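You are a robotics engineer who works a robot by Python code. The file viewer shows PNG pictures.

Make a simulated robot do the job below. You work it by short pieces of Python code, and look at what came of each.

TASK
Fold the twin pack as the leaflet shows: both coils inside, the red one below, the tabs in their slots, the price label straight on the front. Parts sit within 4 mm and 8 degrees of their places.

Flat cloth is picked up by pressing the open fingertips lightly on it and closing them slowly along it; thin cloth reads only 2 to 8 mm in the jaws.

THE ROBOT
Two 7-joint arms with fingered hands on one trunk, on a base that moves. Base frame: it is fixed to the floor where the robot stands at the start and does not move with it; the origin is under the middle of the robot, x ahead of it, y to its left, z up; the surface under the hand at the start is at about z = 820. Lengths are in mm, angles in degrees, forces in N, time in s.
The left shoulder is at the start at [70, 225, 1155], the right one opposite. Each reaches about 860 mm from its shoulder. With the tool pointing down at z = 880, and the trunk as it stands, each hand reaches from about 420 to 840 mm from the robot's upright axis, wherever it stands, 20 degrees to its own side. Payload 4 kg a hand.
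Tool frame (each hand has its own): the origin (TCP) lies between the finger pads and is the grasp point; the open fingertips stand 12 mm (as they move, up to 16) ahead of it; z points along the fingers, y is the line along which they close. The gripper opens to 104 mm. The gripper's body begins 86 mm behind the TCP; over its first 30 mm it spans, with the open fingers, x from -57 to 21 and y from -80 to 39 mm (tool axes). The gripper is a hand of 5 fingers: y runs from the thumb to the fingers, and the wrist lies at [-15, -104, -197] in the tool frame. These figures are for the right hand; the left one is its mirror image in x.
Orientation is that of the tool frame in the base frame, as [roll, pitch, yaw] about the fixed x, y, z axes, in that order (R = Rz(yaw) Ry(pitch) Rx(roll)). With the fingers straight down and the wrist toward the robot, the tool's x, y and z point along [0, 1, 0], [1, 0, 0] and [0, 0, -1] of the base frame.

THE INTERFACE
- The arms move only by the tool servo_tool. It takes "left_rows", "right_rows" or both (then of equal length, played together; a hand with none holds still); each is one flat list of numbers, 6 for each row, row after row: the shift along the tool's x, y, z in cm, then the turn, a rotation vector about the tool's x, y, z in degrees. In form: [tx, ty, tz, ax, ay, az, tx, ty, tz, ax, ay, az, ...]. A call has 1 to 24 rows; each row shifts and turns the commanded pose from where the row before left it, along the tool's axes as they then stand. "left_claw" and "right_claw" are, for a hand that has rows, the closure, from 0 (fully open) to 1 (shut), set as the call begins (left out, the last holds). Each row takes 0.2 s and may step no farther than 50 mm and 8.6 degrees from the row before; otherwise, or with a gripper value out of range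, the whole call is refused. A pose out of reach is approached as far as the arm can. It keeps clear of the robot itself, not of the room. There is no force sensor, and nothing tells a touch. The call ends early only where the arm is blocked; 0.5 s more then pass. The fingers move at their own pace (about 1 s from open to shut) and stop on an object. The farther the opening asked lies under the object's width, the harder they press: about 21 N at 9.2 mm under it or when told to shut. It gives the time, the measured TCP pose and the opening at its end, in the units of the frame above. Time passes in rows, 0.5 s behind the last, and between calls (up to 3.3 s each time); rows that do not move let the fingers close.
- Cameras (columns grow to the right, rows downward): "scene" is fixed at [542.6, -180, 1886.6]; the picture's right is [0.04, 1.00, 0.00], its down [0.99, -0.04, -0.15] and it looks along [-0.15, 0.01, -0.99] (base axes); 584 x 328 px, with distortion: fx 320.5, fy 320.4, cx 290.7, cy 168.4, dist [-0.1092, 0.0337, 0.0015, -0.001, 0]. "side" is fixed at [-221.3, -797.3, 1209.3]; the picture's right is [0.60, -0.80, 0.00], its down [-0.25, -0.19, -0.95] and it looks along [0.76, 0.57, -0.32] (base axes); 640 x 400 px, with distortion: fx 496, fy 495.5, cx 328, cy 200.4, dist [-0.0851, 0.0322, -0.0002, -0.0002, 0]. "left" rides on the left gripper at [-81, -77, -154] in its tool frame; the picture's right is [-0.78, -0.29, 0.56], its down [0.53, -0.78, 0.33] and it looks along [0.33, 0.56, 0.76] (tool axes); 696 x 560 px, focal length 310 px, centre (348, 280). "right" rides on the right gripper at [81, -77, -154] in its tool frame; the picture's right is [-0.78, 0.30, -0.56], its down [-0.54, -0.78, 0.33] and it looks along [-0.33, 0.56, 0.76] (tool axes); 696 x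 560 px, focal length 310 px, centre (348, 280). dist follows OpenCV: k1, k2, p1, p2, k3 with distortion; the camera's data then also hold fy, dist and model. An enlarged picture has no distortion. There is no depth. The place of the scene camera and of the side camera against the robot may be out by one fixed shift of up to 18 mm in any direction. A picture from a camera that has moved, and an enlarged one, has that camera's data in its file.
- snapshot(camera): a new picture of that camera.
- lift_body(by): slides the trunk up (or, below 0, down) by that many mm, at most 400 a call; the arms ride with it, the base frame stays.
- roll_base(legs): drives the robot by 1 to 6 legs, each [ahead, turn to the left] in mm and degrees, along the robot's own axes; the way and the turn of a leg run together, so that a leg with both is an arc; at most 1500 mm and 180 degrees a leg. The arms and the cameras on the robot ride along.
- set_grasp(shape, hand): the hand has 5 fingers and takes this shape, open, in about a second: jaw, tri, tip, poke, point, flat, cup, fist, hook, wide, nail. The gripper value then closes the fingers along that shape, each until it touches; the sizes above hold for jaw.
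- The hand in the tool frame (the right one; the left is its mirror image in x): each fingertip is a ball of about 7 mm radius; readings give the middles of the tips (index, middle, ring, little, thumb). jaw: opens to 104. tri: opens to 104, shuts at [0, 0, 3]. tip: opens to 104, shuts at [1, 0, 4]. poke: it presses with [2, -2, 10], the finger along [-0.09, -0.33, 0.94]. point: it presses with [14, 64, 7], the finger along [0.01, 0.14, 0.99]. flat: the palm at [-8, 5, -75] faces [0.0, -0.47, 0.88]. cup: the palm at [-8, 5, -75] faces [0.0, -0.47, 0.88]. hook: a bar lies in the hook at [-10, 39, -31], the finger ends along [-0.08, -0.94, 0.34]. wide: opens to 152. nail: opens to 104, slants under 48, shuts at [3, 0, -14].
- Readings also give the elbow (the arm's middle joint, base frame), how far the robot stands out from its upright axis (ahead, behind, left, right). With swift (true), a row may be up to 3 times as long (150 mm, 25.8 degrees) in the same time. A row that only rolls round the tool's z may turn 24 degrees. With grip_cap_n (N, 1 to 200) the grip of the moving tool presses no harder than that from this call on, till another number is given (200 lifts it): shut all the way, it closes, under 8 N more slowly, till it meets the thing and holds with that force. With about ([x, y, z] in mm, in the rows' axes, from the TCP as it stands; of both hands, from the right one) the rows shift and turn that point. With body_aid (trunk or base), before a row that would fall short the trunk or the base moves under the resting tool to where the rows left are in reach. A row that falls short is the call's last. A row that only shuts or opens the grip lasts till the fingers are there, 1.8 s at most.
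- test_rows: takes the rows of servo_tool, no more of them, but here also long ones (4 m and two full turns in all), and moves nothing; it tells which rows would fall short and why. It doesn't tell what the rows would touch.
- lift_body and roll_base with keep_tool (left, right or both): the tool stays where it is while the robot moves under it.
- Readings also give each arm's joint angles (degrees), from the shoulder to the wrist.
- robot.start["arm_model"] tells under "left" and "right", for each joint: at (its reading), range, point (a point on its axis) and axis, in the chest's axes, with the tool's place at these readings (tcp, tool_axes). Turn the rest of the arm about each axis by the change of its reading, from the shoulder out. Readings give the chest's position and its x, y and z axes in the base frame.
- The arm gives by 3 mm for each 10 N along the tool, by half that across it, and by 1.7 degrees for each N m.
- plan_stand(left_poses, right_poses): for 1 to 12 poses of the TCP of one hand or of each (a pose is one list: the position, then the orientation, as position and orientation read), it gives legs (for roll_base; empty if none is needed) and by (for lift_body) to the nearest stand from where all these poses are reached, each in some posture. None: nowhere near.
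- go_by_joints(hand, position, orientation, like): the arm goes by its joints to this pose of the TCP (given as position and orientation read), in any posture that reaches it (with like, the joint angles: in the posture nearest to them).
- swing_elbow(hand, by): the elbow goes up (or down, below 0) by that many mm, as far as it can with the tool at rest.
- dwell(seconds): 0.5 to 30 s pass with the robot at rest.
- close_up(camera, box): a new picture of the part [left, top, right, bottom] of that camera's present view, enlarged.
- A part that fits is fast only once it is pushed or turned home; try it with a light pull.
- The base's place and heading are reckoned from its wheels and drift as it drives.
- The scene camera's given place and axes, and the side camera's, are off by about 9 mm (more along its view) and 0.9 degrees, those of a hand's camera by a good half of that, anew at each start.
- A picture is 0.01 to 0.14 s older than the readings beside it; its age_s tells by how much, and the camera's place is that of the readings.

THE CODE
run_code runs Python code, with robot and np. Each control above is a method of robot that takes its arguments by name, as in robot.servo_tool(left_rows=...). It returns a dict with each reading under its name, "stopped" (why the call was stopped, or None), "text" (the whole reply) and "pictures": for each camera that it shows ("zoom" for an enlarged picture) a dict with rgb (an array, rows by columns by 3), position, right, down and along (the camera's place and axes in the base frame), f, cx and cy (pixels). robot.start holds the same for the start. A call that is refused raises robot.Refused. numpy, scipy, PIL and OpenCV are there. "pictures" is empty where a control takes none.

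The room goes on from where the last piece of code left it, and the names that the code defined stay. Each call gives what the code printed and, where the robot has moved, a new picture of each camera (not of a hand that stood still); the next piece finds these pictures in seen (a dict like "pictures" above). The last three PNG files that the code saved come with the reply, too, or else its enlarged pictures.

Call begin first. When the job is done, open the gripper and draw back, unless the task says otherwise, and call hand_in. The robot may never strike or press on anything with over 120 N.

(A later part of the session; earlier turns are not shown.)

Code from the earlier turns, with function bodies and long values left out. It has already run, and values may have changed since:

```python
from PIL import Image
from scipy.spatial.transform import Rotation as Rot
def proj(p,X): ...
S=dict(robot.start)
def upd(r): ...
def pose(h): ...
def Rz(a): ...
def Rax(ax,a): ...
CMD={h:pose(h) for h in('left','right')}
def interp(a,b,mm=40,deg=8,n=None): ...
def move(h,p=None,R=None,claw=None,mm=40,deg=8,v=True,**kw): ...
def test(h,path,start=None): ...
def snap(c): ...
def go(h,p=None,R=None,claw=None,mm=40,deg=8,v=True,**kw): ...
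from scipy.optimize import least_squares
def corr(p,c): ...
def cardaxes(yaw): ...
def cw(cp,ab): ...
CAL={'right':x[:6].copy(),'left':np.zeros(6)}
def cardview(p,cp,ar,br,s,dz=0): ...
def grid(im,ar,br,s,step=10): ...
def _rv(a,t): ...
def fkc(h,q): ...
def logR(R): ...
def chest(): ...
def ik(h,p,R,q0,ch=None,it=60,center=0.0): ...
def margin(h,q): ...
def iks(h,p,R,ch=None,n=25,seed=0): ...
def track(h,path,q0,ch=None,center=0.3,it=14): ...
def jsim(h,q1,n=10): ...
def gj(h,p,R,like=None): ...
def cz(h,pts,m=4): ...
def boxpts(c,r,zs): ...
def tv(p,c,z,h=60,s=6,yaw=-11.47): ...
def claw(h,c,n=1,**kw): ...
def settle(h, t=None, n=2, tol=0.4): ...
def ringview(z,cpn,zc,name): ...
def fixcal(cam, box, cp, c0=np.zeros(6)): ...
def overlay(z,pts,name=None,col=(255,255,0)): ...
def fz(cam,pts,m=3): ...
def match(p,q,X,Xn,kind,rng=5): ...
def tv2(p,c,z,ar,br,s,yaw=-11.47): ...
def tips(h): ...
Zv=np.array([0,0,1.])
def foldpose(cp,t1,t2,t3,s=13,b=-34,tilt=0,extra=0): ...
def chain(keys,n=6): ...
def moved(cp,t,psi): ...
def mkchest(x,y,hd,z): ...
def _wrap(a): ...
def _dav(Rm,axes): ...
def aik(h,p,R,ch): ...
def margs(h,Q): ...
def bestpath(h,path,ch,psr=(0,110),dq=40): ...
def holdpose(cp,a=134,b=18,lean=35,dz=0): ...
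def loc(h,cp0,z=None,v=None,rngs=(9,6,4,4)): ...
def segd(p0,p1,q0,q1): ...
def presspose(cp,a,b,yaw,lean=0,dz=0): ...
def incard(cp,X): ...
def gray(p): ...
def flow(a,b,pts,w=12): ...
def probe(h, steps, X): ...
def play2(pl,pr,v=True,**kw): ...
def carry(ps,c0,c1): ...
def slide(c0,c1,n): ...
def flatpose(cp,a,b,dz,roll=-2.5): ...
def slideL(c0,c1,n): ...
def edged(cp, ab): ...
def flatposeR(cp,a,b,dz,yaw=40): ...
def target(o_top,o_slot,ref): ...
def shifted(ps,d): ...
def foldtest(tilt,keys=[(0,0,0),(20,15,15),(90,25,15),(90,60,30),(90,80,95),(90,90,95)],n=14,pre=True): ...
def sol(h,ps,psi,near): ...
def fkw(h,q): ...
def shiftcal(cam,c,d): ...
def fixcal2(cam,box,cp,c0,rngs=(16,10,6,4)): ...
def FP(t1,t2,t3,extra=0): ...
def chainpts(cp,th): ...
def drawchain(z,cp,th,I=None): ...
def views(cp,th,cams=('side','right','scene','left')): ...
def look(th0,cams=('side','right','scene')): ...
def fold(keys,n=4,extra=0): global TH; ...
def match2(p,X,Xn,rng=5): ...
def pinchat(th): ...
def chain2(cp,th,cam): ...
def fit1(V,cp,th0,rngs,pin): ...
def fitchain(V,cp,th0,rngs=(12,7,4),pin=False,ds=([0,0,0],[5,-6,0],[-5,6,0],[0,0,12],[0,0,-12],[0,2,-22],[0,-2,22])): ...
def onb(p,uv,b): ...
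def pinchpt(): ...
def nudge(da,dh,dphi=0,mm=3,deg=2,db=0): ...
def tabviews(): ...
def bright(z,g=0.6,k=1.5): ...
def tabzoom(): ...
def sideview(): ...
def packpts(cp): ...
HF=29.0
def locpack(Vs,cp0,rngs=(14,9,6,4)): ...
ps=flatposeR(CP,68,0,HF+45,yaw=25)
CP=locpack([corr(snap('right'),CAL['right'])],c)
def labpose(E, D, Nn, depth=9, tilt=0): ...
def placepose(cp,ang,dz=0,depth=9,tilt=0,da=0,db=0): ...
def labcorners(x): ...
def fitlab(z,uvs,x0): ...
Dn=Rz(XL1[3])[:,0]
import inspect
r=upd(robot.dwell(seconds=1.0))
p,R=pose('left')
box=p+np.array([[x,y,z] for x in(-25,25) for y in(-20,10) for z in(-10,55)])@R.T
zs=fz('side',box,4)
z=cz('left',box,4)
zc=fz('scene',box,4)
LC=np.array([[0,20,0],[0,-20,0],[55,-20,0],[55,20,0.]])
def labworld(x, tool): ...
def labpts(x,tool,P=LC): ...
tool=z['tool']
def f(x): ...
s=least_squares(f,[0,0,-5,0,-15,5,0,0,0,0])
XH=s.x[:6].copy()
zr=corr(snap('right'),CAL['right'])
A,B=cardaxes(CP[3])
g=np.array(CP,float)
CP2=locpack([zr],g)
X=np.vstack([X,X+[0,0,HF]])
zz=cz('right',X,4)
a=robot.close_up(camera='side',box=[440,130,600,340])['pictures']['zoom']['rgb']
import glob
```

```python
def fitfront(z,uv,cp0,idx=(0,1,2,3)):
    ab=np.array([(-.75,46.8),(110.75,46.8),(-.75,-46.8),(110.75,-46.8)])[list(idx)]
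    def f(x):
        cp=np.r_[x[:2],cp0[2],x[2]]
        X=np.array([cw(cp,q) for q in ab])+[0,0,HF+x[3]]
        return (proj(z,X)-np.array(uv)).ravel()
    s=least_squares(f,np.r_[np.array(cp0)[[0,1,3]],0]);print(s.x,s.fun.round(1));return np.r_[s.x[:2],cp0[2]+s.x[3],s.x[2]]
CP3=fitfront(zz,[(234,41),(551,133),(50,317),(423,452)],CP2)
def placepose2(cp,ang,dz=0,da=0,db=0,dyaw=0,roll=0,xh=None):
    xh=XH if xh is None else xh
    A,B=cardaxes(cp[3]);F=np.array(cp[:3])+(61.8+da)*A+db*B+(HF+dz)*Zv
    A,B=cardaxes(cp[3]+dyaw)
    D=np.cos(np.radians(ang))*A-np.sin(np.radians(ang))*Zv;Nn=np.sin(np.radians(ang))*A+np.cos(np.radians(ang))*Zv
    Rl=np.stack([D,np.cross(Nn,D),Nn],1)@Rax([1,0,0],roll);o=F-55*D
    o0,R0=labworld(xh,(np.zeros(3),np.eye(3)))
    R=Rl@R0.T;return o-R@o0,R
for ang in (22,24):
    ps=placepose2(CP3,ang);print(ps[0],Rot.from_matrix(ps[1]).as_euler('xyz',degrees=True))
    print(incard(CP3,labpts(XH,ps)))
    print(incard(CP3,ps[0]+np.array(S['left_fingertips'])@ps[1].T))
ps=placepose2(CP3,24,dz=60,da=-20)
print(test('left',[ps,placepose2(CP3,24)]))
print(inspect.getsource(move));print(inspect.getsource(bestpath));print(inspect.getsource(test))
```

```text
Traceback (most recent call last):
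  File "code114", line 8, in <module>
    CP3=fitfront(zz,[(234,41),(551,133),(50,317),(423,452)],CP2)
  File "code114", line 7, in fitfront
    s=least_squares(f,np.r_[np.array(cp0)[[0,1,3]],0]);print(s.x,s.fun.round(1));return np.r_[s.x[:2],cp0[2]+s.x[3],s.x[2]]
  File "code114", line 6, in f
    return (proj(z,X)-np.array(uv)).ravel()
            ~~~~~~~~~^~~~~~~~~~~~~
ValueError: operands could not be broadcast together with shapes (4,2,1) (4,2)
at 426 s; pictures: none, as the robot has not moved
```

```python
def cwp(cp,P):
    A,B=cardaxes(cp[3]);P=np.atleast_2d(np.array(P,float));return np.array(cp[:3])+P@np.stack([A,B,Zv])
def fitfront(z,uv,cp0,idx=(0,1,2,3)):
    ab=np.array([(-.75,46.8,HF),(110.75,46.8,HF),(-.75,-46.8,HF),(110.75,-46.8,HF)])[list(idx)]
    s=least_squares(lambda x:(proj(z,cwp(x,ab))-np.array(uv)).ravel(),np.array(cp0,float));print(s.x,s.fun.round(1));return s.x
CP3=fitfront(zz,[(234,41),(551,133),(50,317),(423,452)],CP2)
def placepose2(cp,ang,dz=0,da=0,db=0,dyaw=0,roll=0,xh=None):
    xh=XH if xh is None else xh
    A,B=cardaxes(cp[3]);F=np.array(cp[:3])+(61.8+da)*A+db*B+(HF+dz)*Zv
    A,B=cardaxes(cp[3]+dyaw)
    D=np.cos(np.radians(ang))*A-np.sin(np.radians(ang))*Zv;Nn=np.sin(np.radians(ang))*A+np.cos(np.radians(ang))*Zv
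    Rl=np.stack([D,np.cross(Nn,D),Nn],1)@Rax([1,0,0],roll);o=F-55*D
    o0,R0=labworld(xh,(np.zeros(3),np.eye(3)))
    R=Rl@R0.T;return o-R@o0,R
for ang in (22,24):
    ps=placepose2(CP3,ang);print(ps[0],Rot.from_matrix(ps[1]).as_euler('xyz',degrees=True))
    print(incard(CP3,labpts(XH,ps)))
    print(incard(CP3,ps[0]+np.array(S['left_fingertips'])@ps[1].T))
ps=placepose2(CP3,24,dz=60,da=-20)
print(test('left',[ps,placepose2(CP3,24)]))
```

```text
[ 314.18 -383.81  817.44   -8.85] [-0.8  0.2 -0.5  1.  -0.3 -1.3  1.3  0.2]
[ 312.56 -401.58  865.27] [-121.6    -8.26  174.16]
[[ 10.8  20.   49.6]
 [ 10.8 -20.   49.6]
 [ 61.8 -20.   29. ]
 [ 61.8  20.   29. ]]
[[ 18.23   2.23  41.32]
 [-31.5   -5.34  81.69]
 [-34.13 -20.69  89.83]
 [-37.39 -31.88  94.76]
 [ 23.59   1.77  51.52]]
[ 312.45 -402.26  866.79] [-123.61   -8.15  174.45]
[[ 11.55  20.    51.37]
 [ 11.55 -20.    51.37]
 [ 61.8  -20.    29.  ]
 [ 61.8   20.    29.  ]]
[[ 18.69   2.23  42.83]
 [-29.61  -5.34  84.92]
 [-31.95 -20.69  93.14]
 [-35.04 -31.88  98.18]
 [ 24.39   1.77  52.84]]
every row is in reach
left fingertips at the last pose, as now bent (base frame): [[314.0, -403.0, 861.0], [315.0, -354.0, 902.0], [299.0, -349.0, 911.0], [288.0, -344.0, 916.0], [313.0, -408.0, 871.0]]
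at 426 s; pictures: scene, side
```

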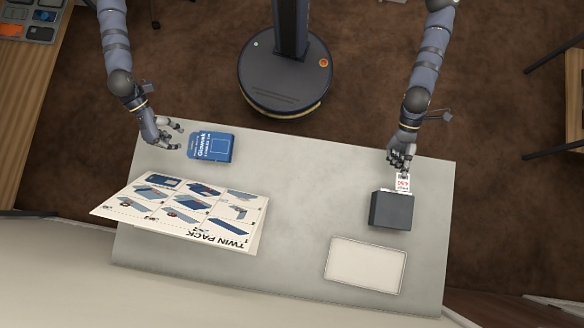

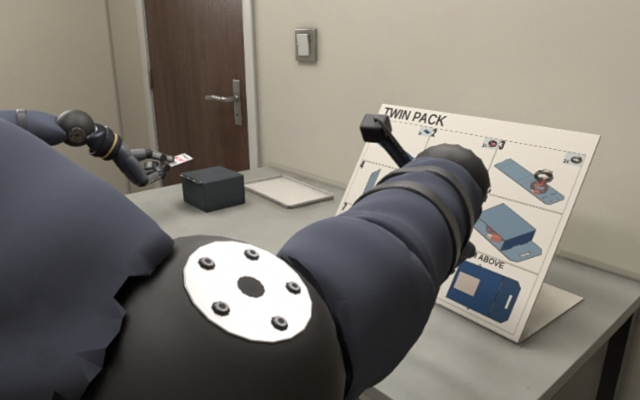

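```python
ab4=np.array([(-.75,46.8,HF),(110.75,46.8,HF),(-.75,-46.8,HF),(110.75,-46.8,HF)])
uv=np.array([(234,41),(551,133),(50,317),(423,452)])
s=least_squares(lambda x:(proj(zz,cwp([x[0],x[1],820.5,x[2]],ab4))-uv).ravel(),[314,-384,-8.8]);print(s.x,s.fun.round(1))
CP=np.array([s.x[0],s.x[1],820.5,s.x[2]])
ps=placepose2(CP,24,dz=60,da=-15)
mid=interp(CMD['left'],ps,40,8);print(len(mid))
go('left',CMD['left'][0]+[-25,-20,10],mm=15)
go('left',*ps,mm=30,deg=5)
print(S['left_fingertips'],S['left_elbow'])
box=np.vstack([labpts(XH,pose('left')),cwp(CP,ab4)])
zl=cz('left',box,6);overlay(zl,box,'a.png')
zr=cz('right',box,6);overlay(zr,box,'b.png')
zc=fz('scene',box,8);overlay(zc,box,'c.png')
```

```text
[ 313.46 -384.92   -8.87] [-1.5 -2.5  2.1 -0.8 -3.6 -1.4  2.7  2.2]
14
left at [417.  125.2 952.8] err [-0.45 -1.78 -1.99] [ 0.16 -0.23 -0.24] w 0.0 q [ -19.   56.   11.  105. -143.   38.   24.]
left at [ 316.3 -388.2  930.1] err [-2.26 -0.34 -0.25] [-0.02 -0.35 -0.18] w 0.0 q [  56.   15.  -52.   68. -113.   90.  -35.]
[[-2.0, 5.1, 3.7], [8.7, -2.1, -59.5], [24.9, -5.3, -65.5], [36.5, -6.1, -70.5], [-0.9, -5.6, 2.5]] [163.0, -34.1, 1085.0]
at 432 s; pictures: scene, left, side, a.png, b.png, c.png
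```

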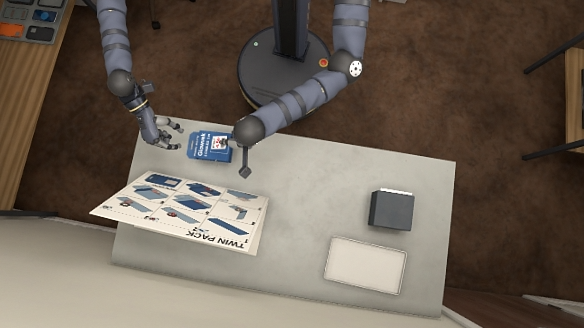

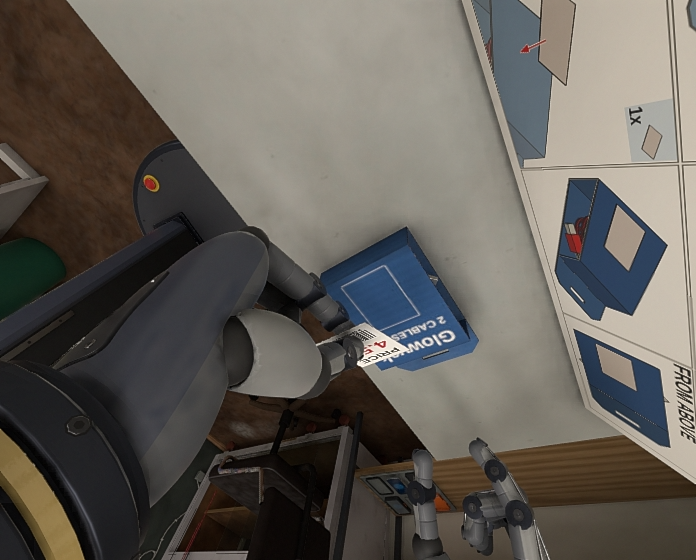

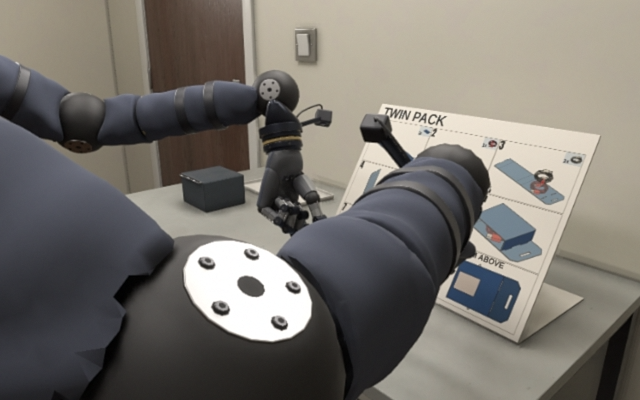

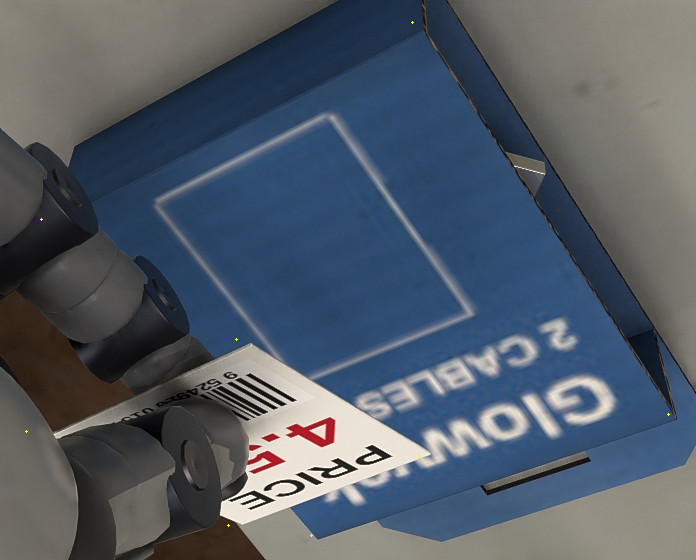

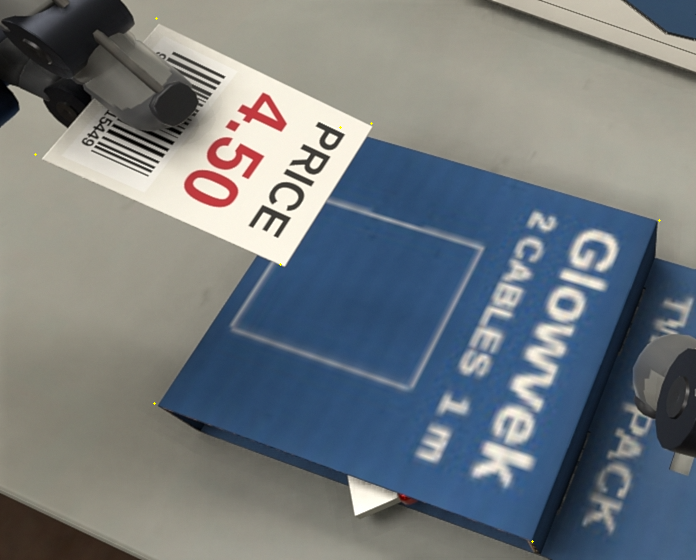

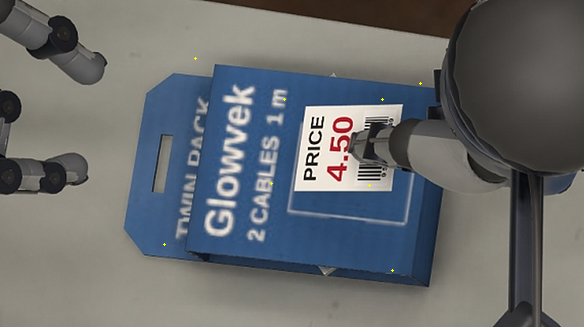

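```python
PK={'p0':(-.75,46.8,HF),'p1':(110.75,46.8,HF),'p2':(-.75,-46.8,HF),'p3':(110.75,-46.8,HF),'f0':(5.5,22.3,HF),'f1':(63,22.3,HF),'f2':(5.5,-22.3,HF),'f3':(63,-22.3,HF)}
def bundle(obs,tool,xh0,cp0):
    # first view is the reference (left hand camera); the others get a small pose correction
    def f(x):
        L=labpts(x[:6],tool);res=[]
        for i,(v,o,w) in enumerate(obs):
            if i:
                c=x[10+6*(i-1):16+6*(i-1)];v=corr(v,c);res+= [c[:3]/6,c[3:]/0.4]
            X=np.array([L[int(k[1])] if k[0]=='c' else cwp(x[6:10],PK[k])[0] for k in o])
            res.append(((proj(v,X)-np.array(list(o.values())))*w).ravel())
        return np.concatenate(res)
    s=least_squares(f,np.r_[xh0,cp0,np.zeros(6*(len(obs)-1))])
    print('xh',s.x[:6],'cp',s.x[6:10],'cams',s.x[10:],'rms',np.sqrt((s.fun**2).mean()).round(2),'max',np.abs(s.fun).max().round(1))
    print(incard(s.x[6:10],labpts(s.x[:6],tool)))
    return s.x[:6],s.x[6:10]
obs=[(zl,dict(c0=(252,344),c3=(431,455),c2=(243,524),p0=(424,32),p1=(675,418),p3=(316,538),f0=(331,116),f1=(472,314),f2=(156,204)),1),
(zr,dict(c0=(158,24),c1=(42,158),c2=(285,266),c3=(372,125),p1=(657,222),p2=(159,405),p3=(536,541),f1=(484,247),f3=(413,388),f2=(232,329)),1),
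(zc,dict(c2=(301,105),c3=(295,191),c1=(403,104),c0=(394,191),p3=(215,65),p1=(187,251),f1=(290,211),f0=(406,223)),1)]
XH2,CPL=bundle(obs,zl['tool'],XH,CP)
print(CMD['left'][0]-pose('left')[0])
m=robot.start['arm_model']['left'];print([j['range'] for j in m['joints']] if 'joints' in m else m)
```

```text
xh [ 0.56  2.23 -3.02  8.31 -9.01  1.47] cp [ 312.95 -388.6   818.68   -9.01] cams [ 2.93  0.55 -1.57 -0.26  0.28  0.33 -9.29  0.09 -0.16 -0.07 -0.23  0.83] rms 1.17 max 4.1
[[ -4.94  22.42 111.13]
 [ -4.33 -17.57 111.5 ]
 [ 45.78 -17.01  88.81]
 [ 45.17  22.98  88.45]]
[-2.26 -0.34 -0.25]
{'at': [61.72, 7.95, -33.82, 97.21, 21.46, -112.9, 37.79], 'range': [[-66.0, 170.0], [-23.0, 147.0], [-147.0, 147.0], [2.0, 144.0], [-164.0, 164.0], [-115.0, 115.0], [-172.0, 172.0]], 'point': [[69.8, 155.2, 0.1], [69.8, 225.2, 0.0], [156.2, 238.9, -46.4], [366.9, 259.8, -140.8], [419.9, 205.2, -74.1], [493.3, 86.3, 83.7], [526.3, 86.3, 39.8]], 'axis': [[0.0, -1.0, 0.0001], [0.4736, 0.0001, 0.8807], [-0.8723, -0.1383, 0.4691], [-0.1624, -0.8229, -0.5445], [-0.3481, 0.5641, -0.7487], [-0.4889, -0.7907, -0.3684], [-0.6014, -0.0004, 0.799]], 'slides': [False, False, False, False, False, False, False], 'tcp': [597.6, 71.3, -113.6], 'tool_axes': [[-0.0008, 1.0, -0.0001], [1.0, 0.0008, -0.0005], [-0.0005, -0.0001, -1.0]]}
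at 432 s; pictures: none, as the robot has not moved
```

```python
r=upd(robot.dwell(seconds=0.5));print(pose('left')[0],CMD['left'][0]-pose('left')[0])
XH2,CPL=bundle(obs,pose('left'),XH,CP)
ps=placepose2(CPL,24,dz=18,xh=XH2)
go('left',*ps,mm=10,deg=3)
r=upd(robot.dwell(seconds=0.8));print(pose('left')[0],CMD['left'][0]-pose('left')[0],S['left_fingertips'])
box=np.vstack([labpts(XH2,pose('left')),cwp(CPL,list(PK.values()))])
zl=cz('left',box,6);overlay(zl,box,'a.png')
zr=cz('right',box,6);overlay(zr,box,'b.png')
zc=fz('scene',box,14);overlay(zc,box,'c.png')
```

```text
[ 316.3 -388.4  930.2] [-2.26 -0.14 -0.35]
xh [ 0.56  2.43 -3.13  8.27 -9.01  1.34] cp [ 312.95 -388.6   818.68   -9.01] cams [ 2.93  0.55 -1.57 -0.26  0.28  0.33 -9.29  0.09 -0.16 -0.07 -0.23  0.83] rms 1.17 max 4.1
[[ -4.94  22.42 111.13]
 [ -4.33 -17.57 111.5 ]
 [ 45.78 -17.01  88.81]
 [ 45.17  22.98  88.45]]
left at [ 311.9 -404.   889.5] err [-0.59 -0.01 -1.21] [-0.1  -0.09 -0.31] w 0.0 q [  54.   12.  -52.   62. -116.   85.  -38.]
[ 312.  -403.8  889.5] [-0.69 -0.21 -1.21] [[-2.0, 5.1, 3.7], [8.7, -2.1, -59.5], [24.9, -5.3, -65.5], [36.5, -6.1, -70.5], [-0.9, -5.6, 2.5]]
at 435 s; pictures: scene, left, side, a.png, b.png, c.png
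```

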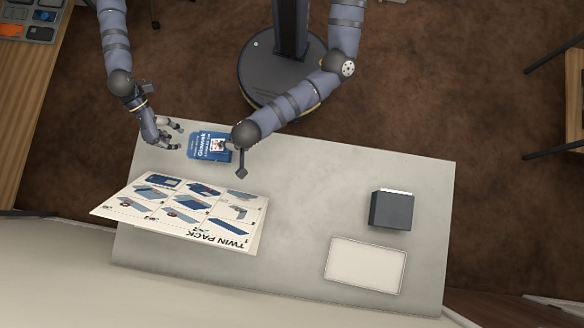

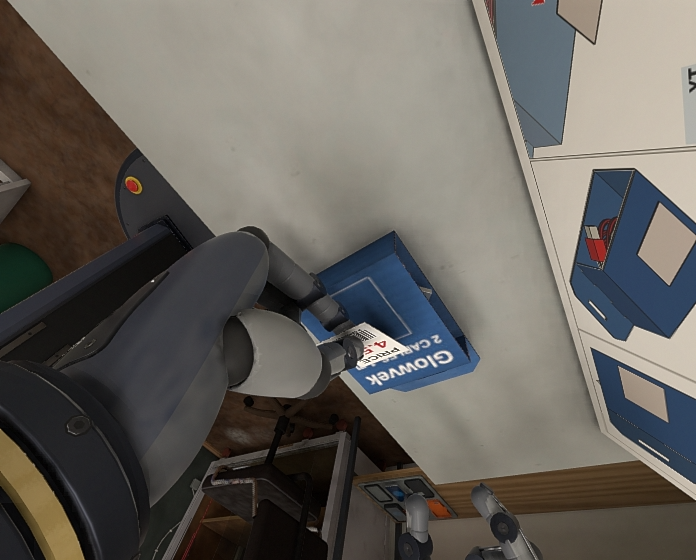

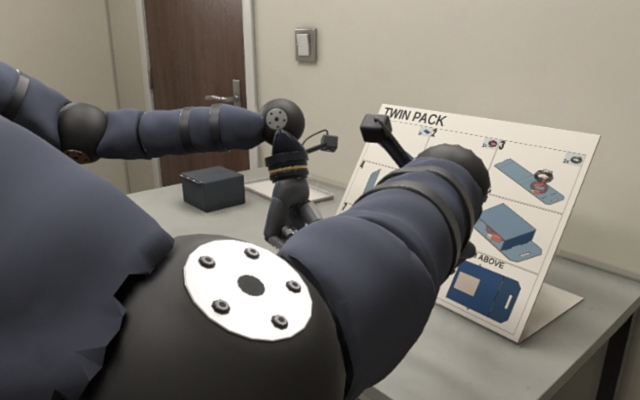

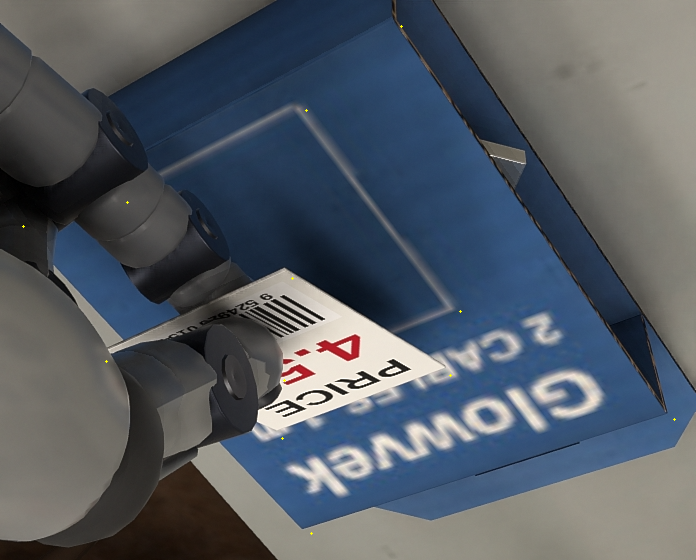

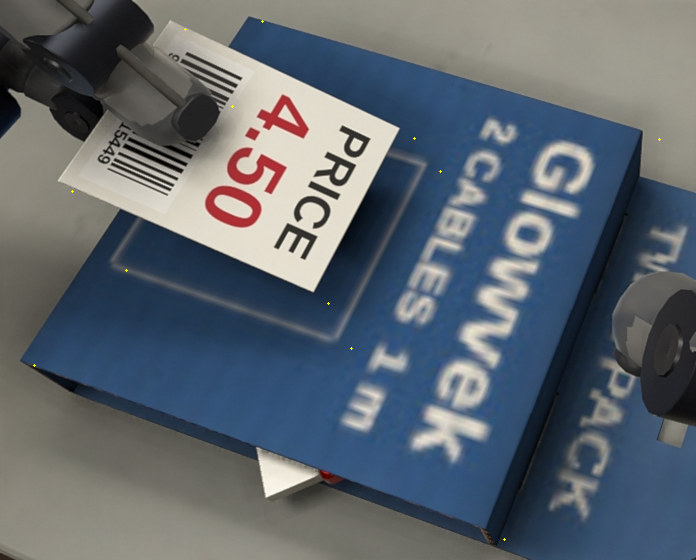

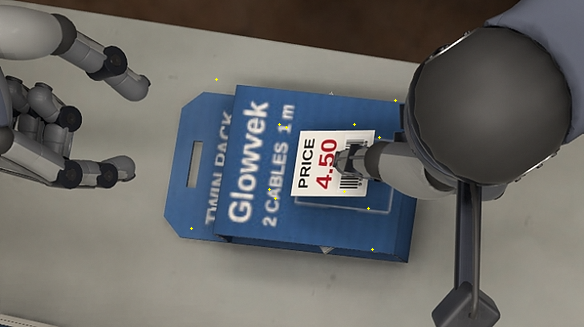

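```python
obs=[(zl,dict(c0=(285,268),c3=(447,369),p0=(392,16),p1=(666,412),p3=(303,528),f0=(297,104),f1=(453,310)),1),
(zr,dict(c0=(169,21),c1=(58,180),c2=(316,292),c3=(399,129),p0=(248,16),p1=(641,131),p2=(20,360),p3=(487,528),f1=(426,163),f3=(336,341),f2=(112,266)),1),
(zc,dict(c2=(299,130),c3=(291,196),c1=(374,130),c0=(367,197),p3=(236,85),p1=(216,233),f1=(295,203),f0=(389,212)),1)]
XH3,CPL=bundle(obs,zl['tool'],XH2,CPL)
# right hand options
for yaw in (50,70,90):
    print(yaw,test('right',[flatposeR(CP,57,0,HF+50,yaw),flatposeR(CP,57,0,HF,yaw)]))
print(S['right_joint angles'],S['right_elbow'])
```

```text
xh [ 0.15  2.91 -5.54  6.46 -9.29  1.17] cp [ 312.89 -386.05  819.07   -9.06] cams [ 1.19 -0.45 -1.37 -0.4   0.17  0.35 -5.51 -1.82 -4.05 -0.08 -0.24  0.52] rms 1.06 max 4.4
[[ 11.04  21.48  70.43]
 [ 11.87 -18.49  71.67]
 [ 62.19 -18.13  49.47]
 [ 61.36  21.84  48.23]]
50 every row is in reach
right fingertips at the last pose, as now bent (base frame): [[236.0, -490.0, 833.0], [221.0, -515.0, 884.0], [230.0, -529.0, 892.0], [236.0, -538.0, 899.0], [201.0, -521.0, 834.0]]
70 every row is in reach
right fingertips at the last pose, as now bent (base frame): [[257.0, -511.0, 833.0], [252.0, -539.0, 884.0], [264.0, -550.0, 892.0], [273.0, -556.0, 899.0], [234.0, -552.0, 834.0]]
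90 every row is in reach
right fingertips at the last pose, as now bent (base frame): [[284.0, -524.0, 833.0], [288.0, -552.0, 884.0], [304.0, -557.0, 892.0], [314.0, -560.0, 899.0], [276.0, -570.0, 834.0]]
[52.2, 38.9, -58.7, 78.5, 79.9, -42.6, 23.9] [-133.1, -683.7, 1097.2]
at 435 s; pictures: scene, side
```

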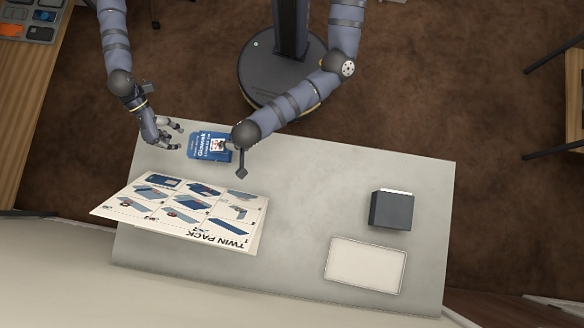

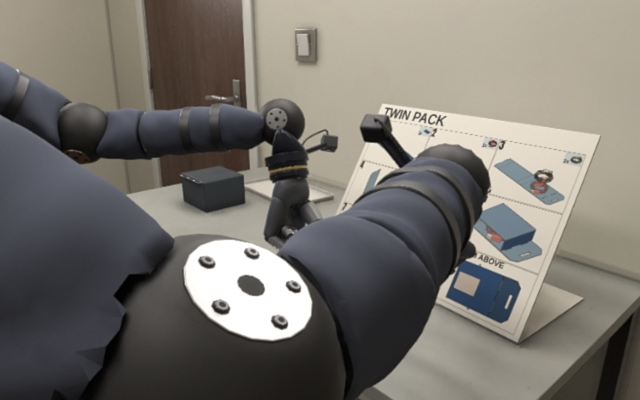

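```python
def relmove(xh,cp,ang=24,**kw):
    # commanded pose that takes the label from where it is measured to the wanted place
    want=placepose2(cp,ang,xh=xh,**kw);p,R=pose('left');c,Rc=CMD['left']
    dR=want[1]@R.T
    return c+(want[0]-p),dR@Rc
ps=relmove(XH3,CPL,dz=5)
print(ps[0]-CMD['left'][0])
go('left',*ps,mm=5,deg=2)
r=upd(robot.dwell(seconds=0.8));print(pose('left')[0],CMD['left'][0]-pose('left')[0],S['left_fingertips'])
box=np.vstack([labpts(XH3,pose('left')),cwp(CPL,list(PK.values()))])
zl=cz('left',box,6);overlay(zl,box,'a.png')
zr=cz('right',box,6);overlay(zr,box,'b.png')
zc=fz('scene',box+[0,12,0],6);overlay(zc,box,'c.png')
```

```text
[ -1.6    0.15 -14.69]
left at [ 310.7 -404.4  874.3] err [-0.99  0.54 -0.7 ] [-0.15  0.05  0.01] w 0.0 q [  53.   12.  -54.   62. -117.   82.  -40.]
[ 310.6 -404.2  874.2] [-0.89  0.34 -0.6 ] [[-2.0, 5.1, 3.7], [8.7, -2.1, -59.5], [24.9, -5.3, -65.5], [36.5, -6.1, -70.5], [-0.9, -5.6, 2.5]]
at 437 s; pictures: scene, left, side, a.png, b.png, c.png
```

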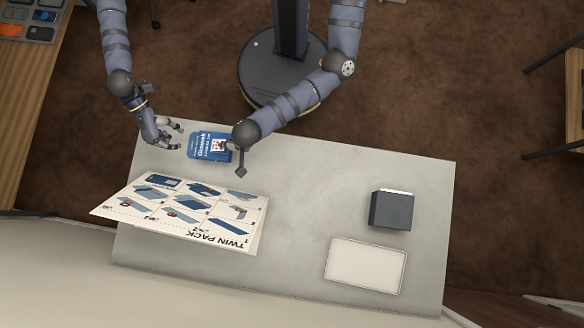

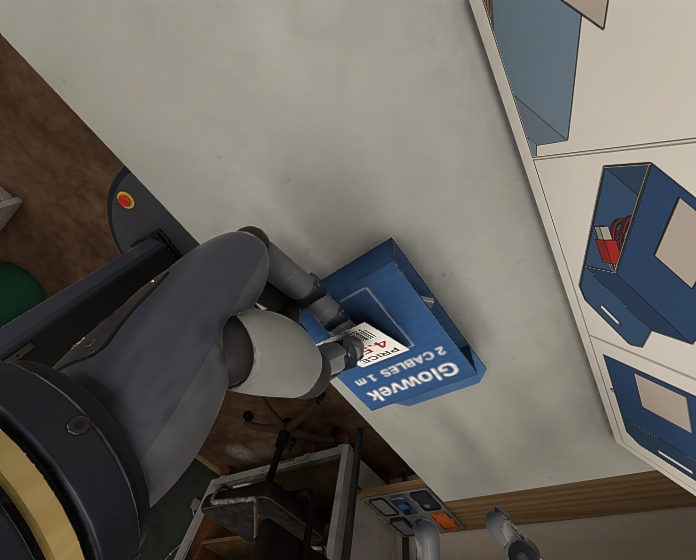

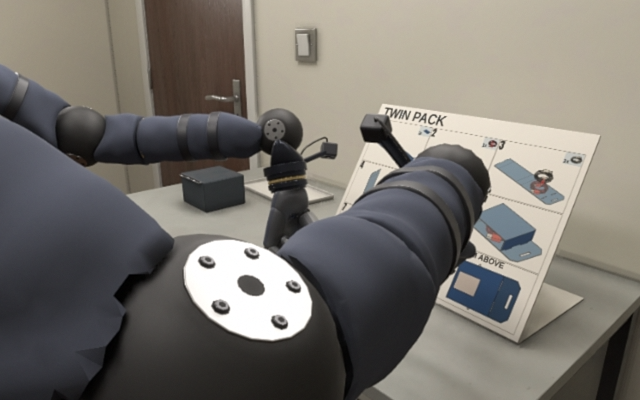

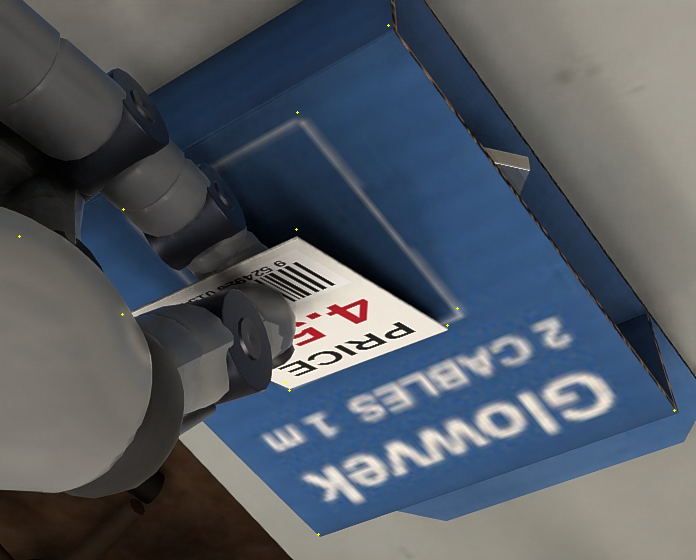

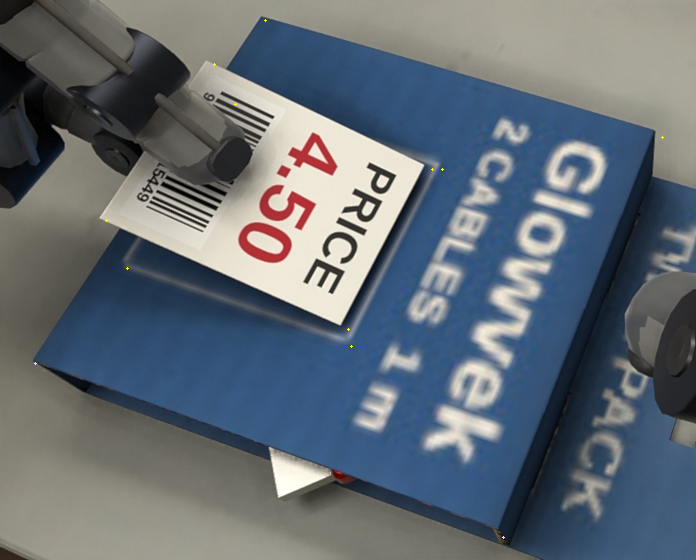

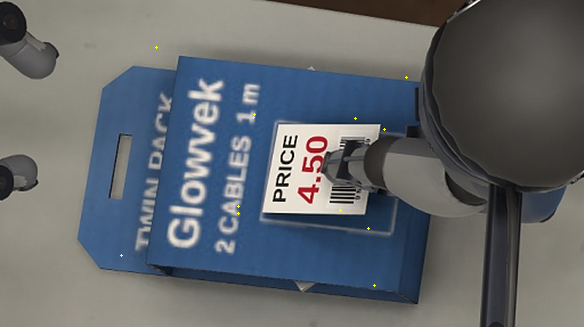

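```python
obs=[(zl,dict(c0=(296,237),c3=(448,328),c2=(288,389),p0=(392,32),p1=(675,410),p3=(319,535),f0=(303,120),f1=(460,315)),1),
(zr,dict(c0=(207,61),c1=(100,219),c2=(342,325),c3=(424,164),p0=(261,16),p1=(654,130),p2=(33,361),p3=(500,527),f1=(439,163),f3=(348,339),f2=(125,265)),1),
(zc,dict(c2=(277,124),c3=(265,212),c1=(380,124),c0=(367,214),p3=(179,56),p1=(146,263),f1=(261,221),f0=(392,234),f3=(274,120)),1)]
XH4,CPL=bundle(obs,zl['tool'],XH3,CPL)
zl_hov=zl;zc_hov=zc
pr=flatposeR(CP,110,0,HF+60,75);print(pr[0],CMD['right'][0])
go('right',*pr,mm=20,deg=6)
r=upd(robot.set_grasp(shape='flat',hand='right'));print(r['right_fingertips'],r['stopped'])
print(incard(CP,tips('right')));print(pose('left')[0])
```

```text
xh [ 1.46  3.21 -3.48  7.67 -8.78  1.55] cp [ 311.82 -388.05  817.9    -9.07] cams [ 3.29  2.94 -1.41 -0.13  0.11  0.46 -9.01 -2.06 -0.23 -0.07 -0.18  0.6 ] rms 1.04 max 3.1
[[ 11.76  19.67  56.17]
 [ 11.27 -20.32  55.23]
 [ 61.28 -20.39  32.33]
 [ 61.77  19.59  33.28]]
[ 244.48 -588.14  896.6 ] [ 293.81 -527.93  930.89]
right at [ 245.4 -589.1  897.1] err [-0.92  0.96 -0.5 ] [-0.47  0.43 -0.07] w 28.2 q [ 59.  33. -58.  59.  97. -74. -73.]
[[10.5, 92.4, -20.1], [-11.3, 99.8, -13.5], [-32.8, 88.5, -16.1], [-56.3, 67.6, -28.7], [46.0, 52.8, -44.8]] None
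[[119.97 -21.75  97.65]
 [118.45   1.26  91.16]
 [135.    19.05  93.68]
 [161.42  36.23 106.1 ]
 [149.17 -66.46 121.87]]
[ 310.7 -404.1  874.2]
at 441 s; pictures: scene, right, side
```

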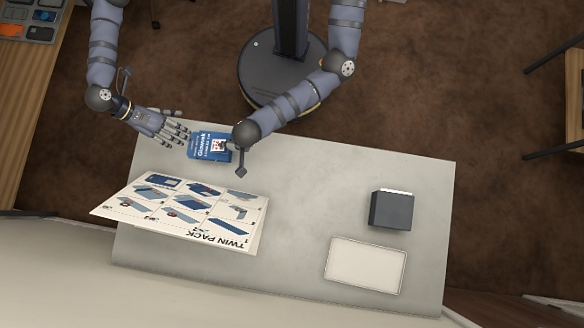

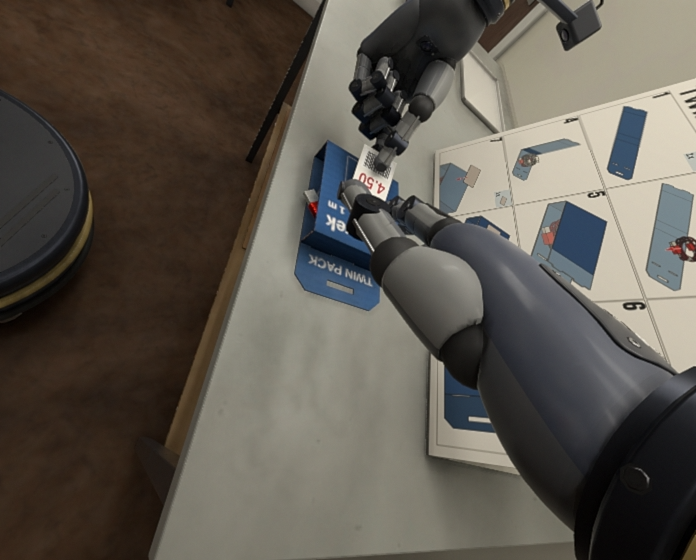

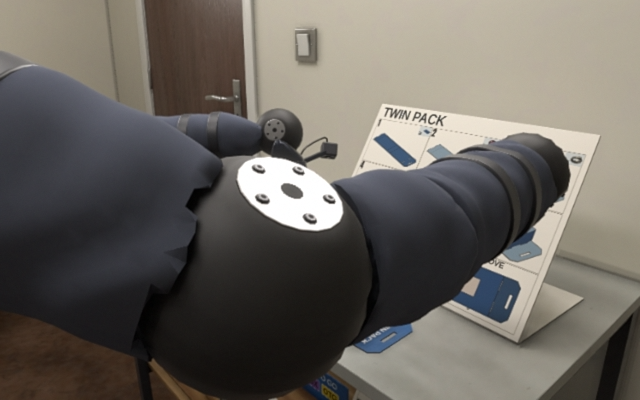

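```python
r=claw('right',0.0,3);r=upd(robot.dwell(seconds=0.5));print(r['right_fingertips'])
go('right',*flatposeR(CP,64,0,HF+22,75),mm=12,deg=4)
r=upd(robot.dwell(seconds=0.6));print(r['right_fingertips'])
print(incard(CP,tips('right')));print(pose('left')[0])
box=np.vstack([labpts(XH4,pose('left')),cwp(CPL,list(PK.values()))])
zl=cz('left',np.vstack([box,tips('right')[1]]),10);overlay(zl,np.vstack([box,tips('right')[:3]]),'a.png')
zr=cz('right',box,6);overlay(zr,np.vstack([box,tips('right')[:3]]),'b.png')
zc=fz('scene',box+[0,12,0],6);overlay(zc,np.vstack([box,tips('right')[:3]]),'c.png')
```

```text
[[12.0, 96.1, -24.3], [-11.4, 105.7, -18.9], [-31.9, 97.2, -24.5], [-54.9, 76.5, -35.3], [41.6, 56.7, -46.7]]
right at [ 252.2 -543.4  859.4] err [-0.62  0.71 -0.8 ] [-0.55  0.24  0.13] w 96.1 q [ 56.  29. -59.  59.  94. -69. -70.]
[[12.0, 96.4, -25.0], [-11.4, 105.7, -18.9], [-31.9, 97.2, -24.5], [-54.9, 76.5, -35.3], [41.6, 56.7, -46.7]]
[[ 70.28 -22.59  64.99]
 [ 67.36   2.45  59.03]
 [ 80.96  20.    64.57]
 [107.05  36.75  75.19]
 [101.09 -61.62  86.22]]
[ 310.6 -404.2  874.3]
at 445 s; pictures: scene, right, side, a.png, b.png, c.png
```

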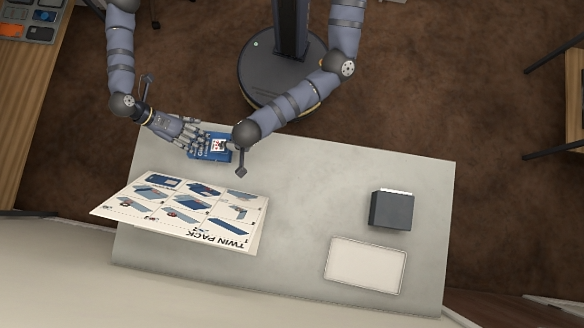

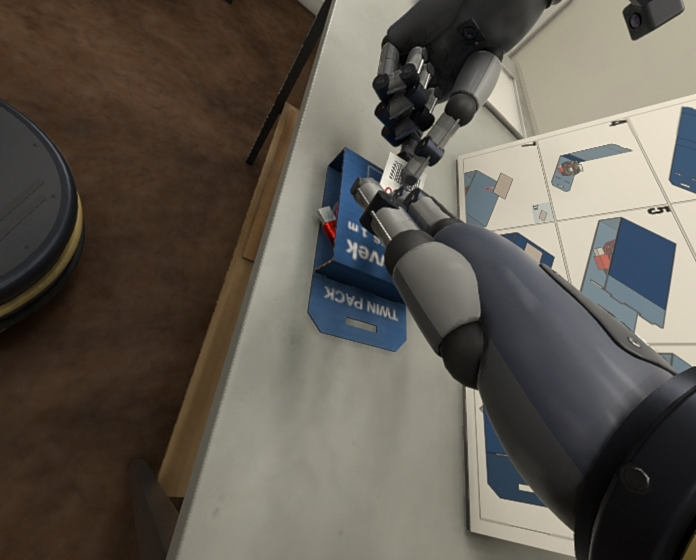

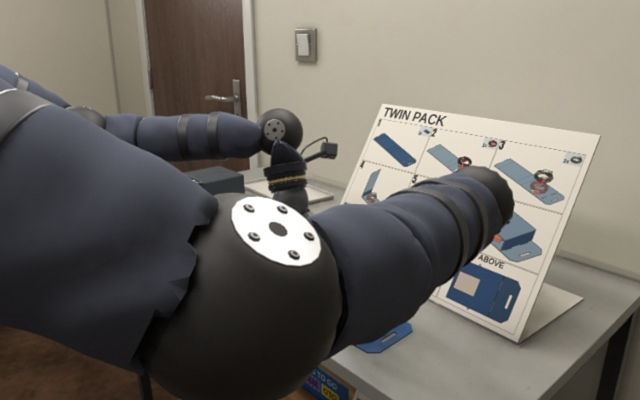

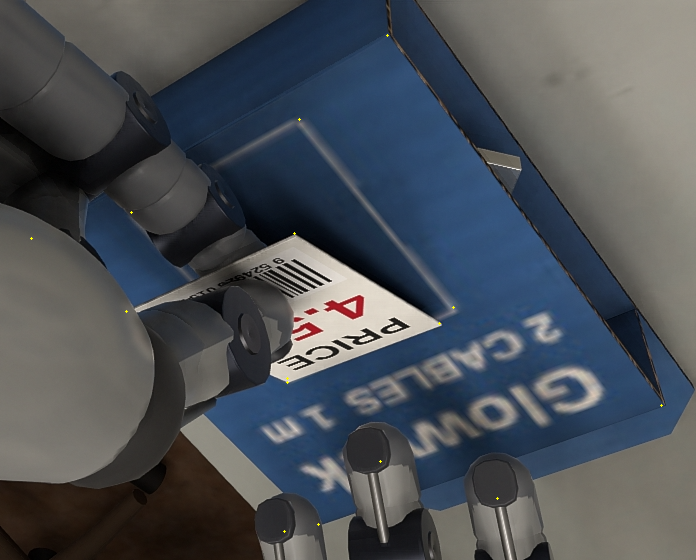

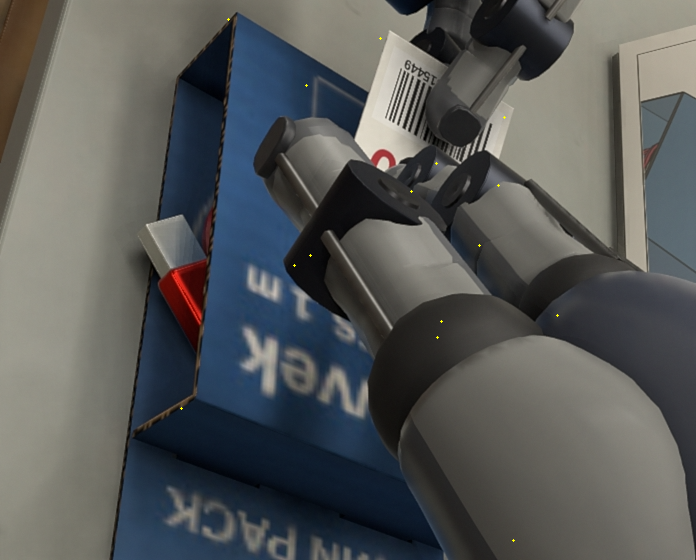

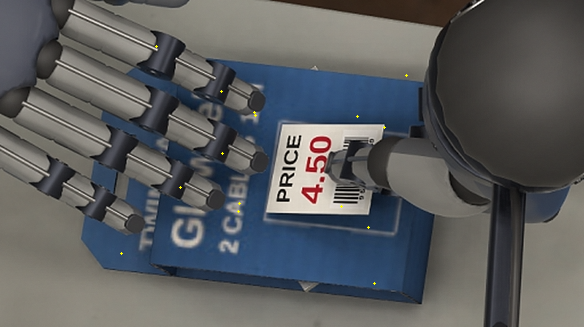

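```python
A,B=cardaxes(CPL[3])
box=np.vstack([labpts(XH4,pose('left')),cwp(CPL,list(PK.values()))])
fbox=cwp(CPL,[(0,-28,HF),(0,28,HF),(70,-28,HF),(70,28,HF),(10,0,HF+25)])
go('left',CMD['left'][0]+0.3*A+0.3*B-3.3*Zv,mm=1.2)
r=upd(robot.dwell(seconds=0.6));print(pose('left')[0],S['left_fingertips'])
zl=cz('left',fbox,4);overlay(zl,np.vstack([labpts(XH4,pose('left')),cwp(CPL,list(PK.values()))]),'a.png')
zc=fz('scene',fbox+[0,14,0],6);Image.fromarray(zc['rgb']).resize((1168,656),Image.LANCZOS).save('c.png')
```

```text
left at [ 309.8 -404.5  871.5] err [ 0.16  0.3  -1.2 ] [-0.15  0.04 -0.09] w 0.0 q [  53.   12.  -54.   62. -117.   82.  -40.]
[ 309.9 -404.4  871.5] [[-2.0, 5.1, 3.7], [8.7, -2.1, -59.5], [24.9, -5.3, -65.5], [36.5, -6.1, -70.5], [-0.9, -5.6, 2.5]]
at 446 s; pictures: scene, left, side, a.png, c.png
```

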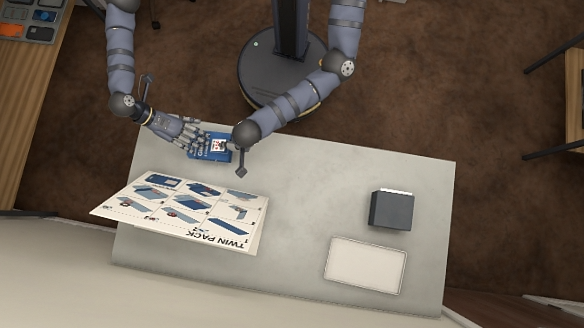

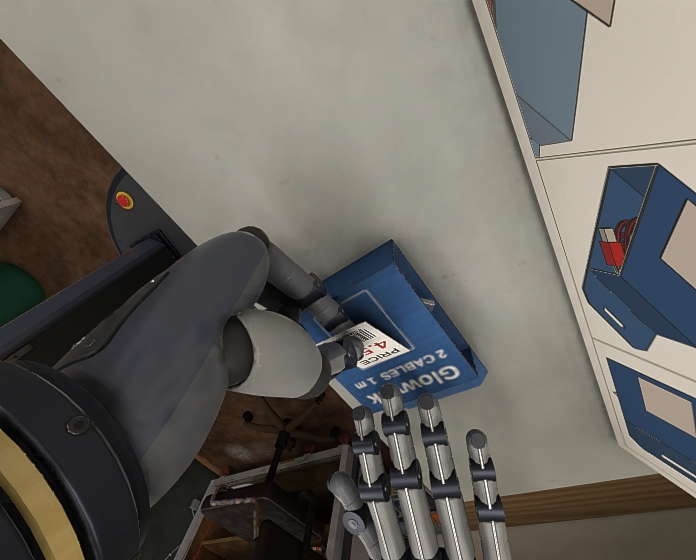

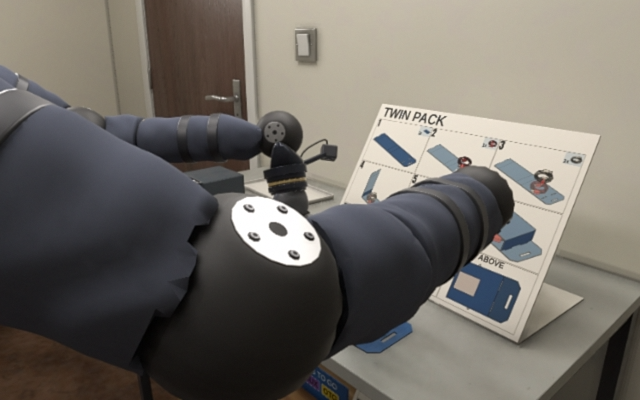

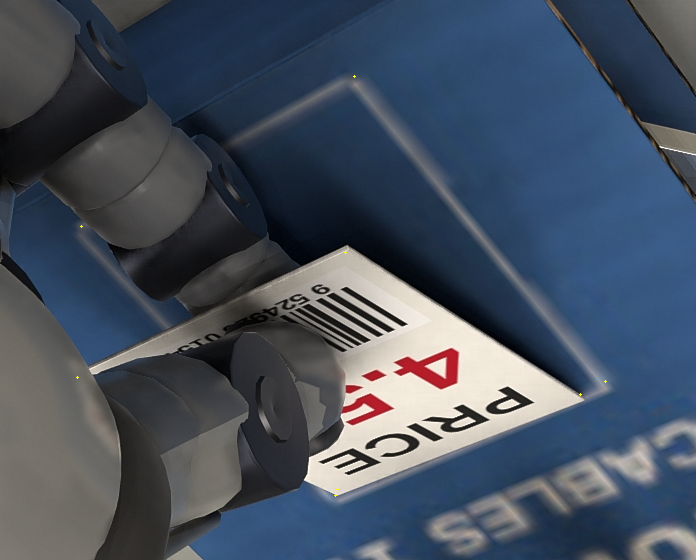

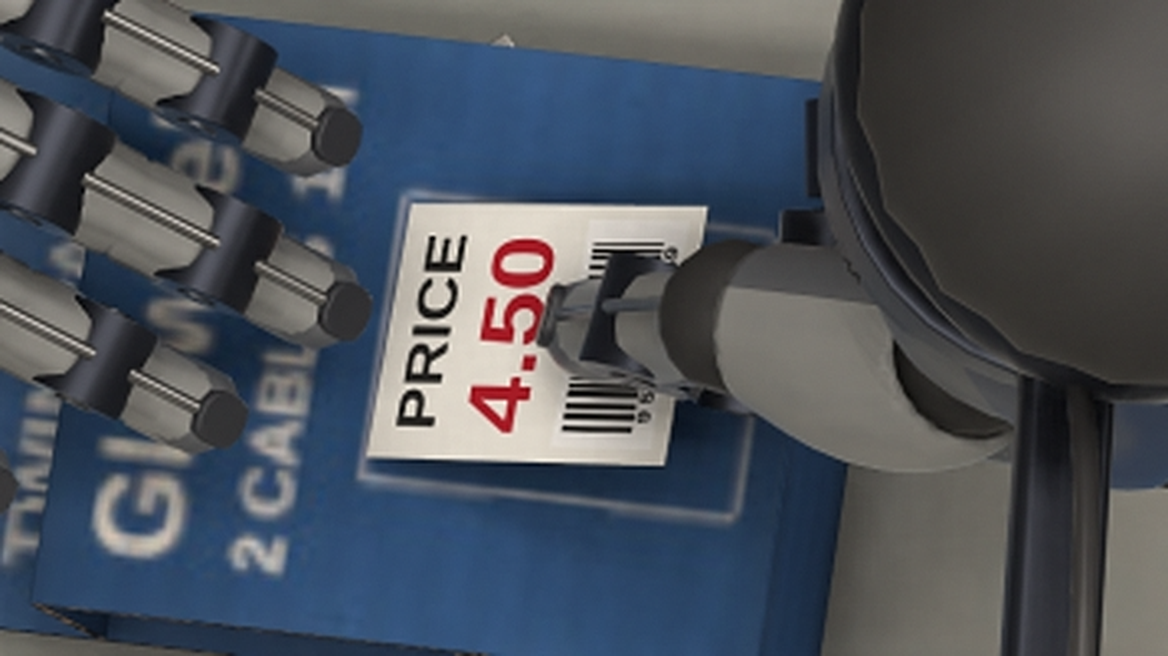

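```python
go('left',CMD['left'][0]+0.3*B-0.8*Zv,mm=1.0)
go('right',CMD['right'][0]-6.5*A-3.5*B-13*Zv,mm=4)
r=upd(robot.dwell(seconds=0.6));print(pose('left')[0],S['left_fingertips'])
print(incard(CP,tips('right'))[:3],S['right_fingertips'][1])
zl=cz('left',fbox,4);overlay(zl,np.vstack([labpts(XH4,pose('left')),cwp(CPL,list(PK.values())),tips('right')[:3]]),'a.png')
zc=fz('scene',fbox+[0,14,0],6);Image.fromarray(zc['rgb']).resize((1168,656),Image.LANCZOS).save('c.png')
```

```text
left at [ 311.7 -404.9  870.6] err [-1.45  0.65 -1.1 ] [-0.15  0.04 -0.09] w 0.0 q [  53.   12.  -54.   62. -117.   82.  -41.]
right at [ 250.4 -535.1  846.5] err [-1.25 -0.62 -0.9 ] [-0.51  0.33  0.13] w 96.1 q [ 54.  29. -59.  60.  93. -68. -70.]
[ 311.5 -405.2  870.9] [[-2.0, 5.1, 3.7], [8.7, -2.1, -59.5], [24.9, -5.3, -65.5], [36.5, -6.1, -70.5], [-0.9, -5.6, 2.5]]
[[ 62.38 -25.75  51.99]
 [ 59.45  -0.71  46.03]
 [ 73.06  16.84  51.57]] [-11.4, 105.7, -18.9]
at 448 s; pictures: scene, right, side, a.png, c.png
```

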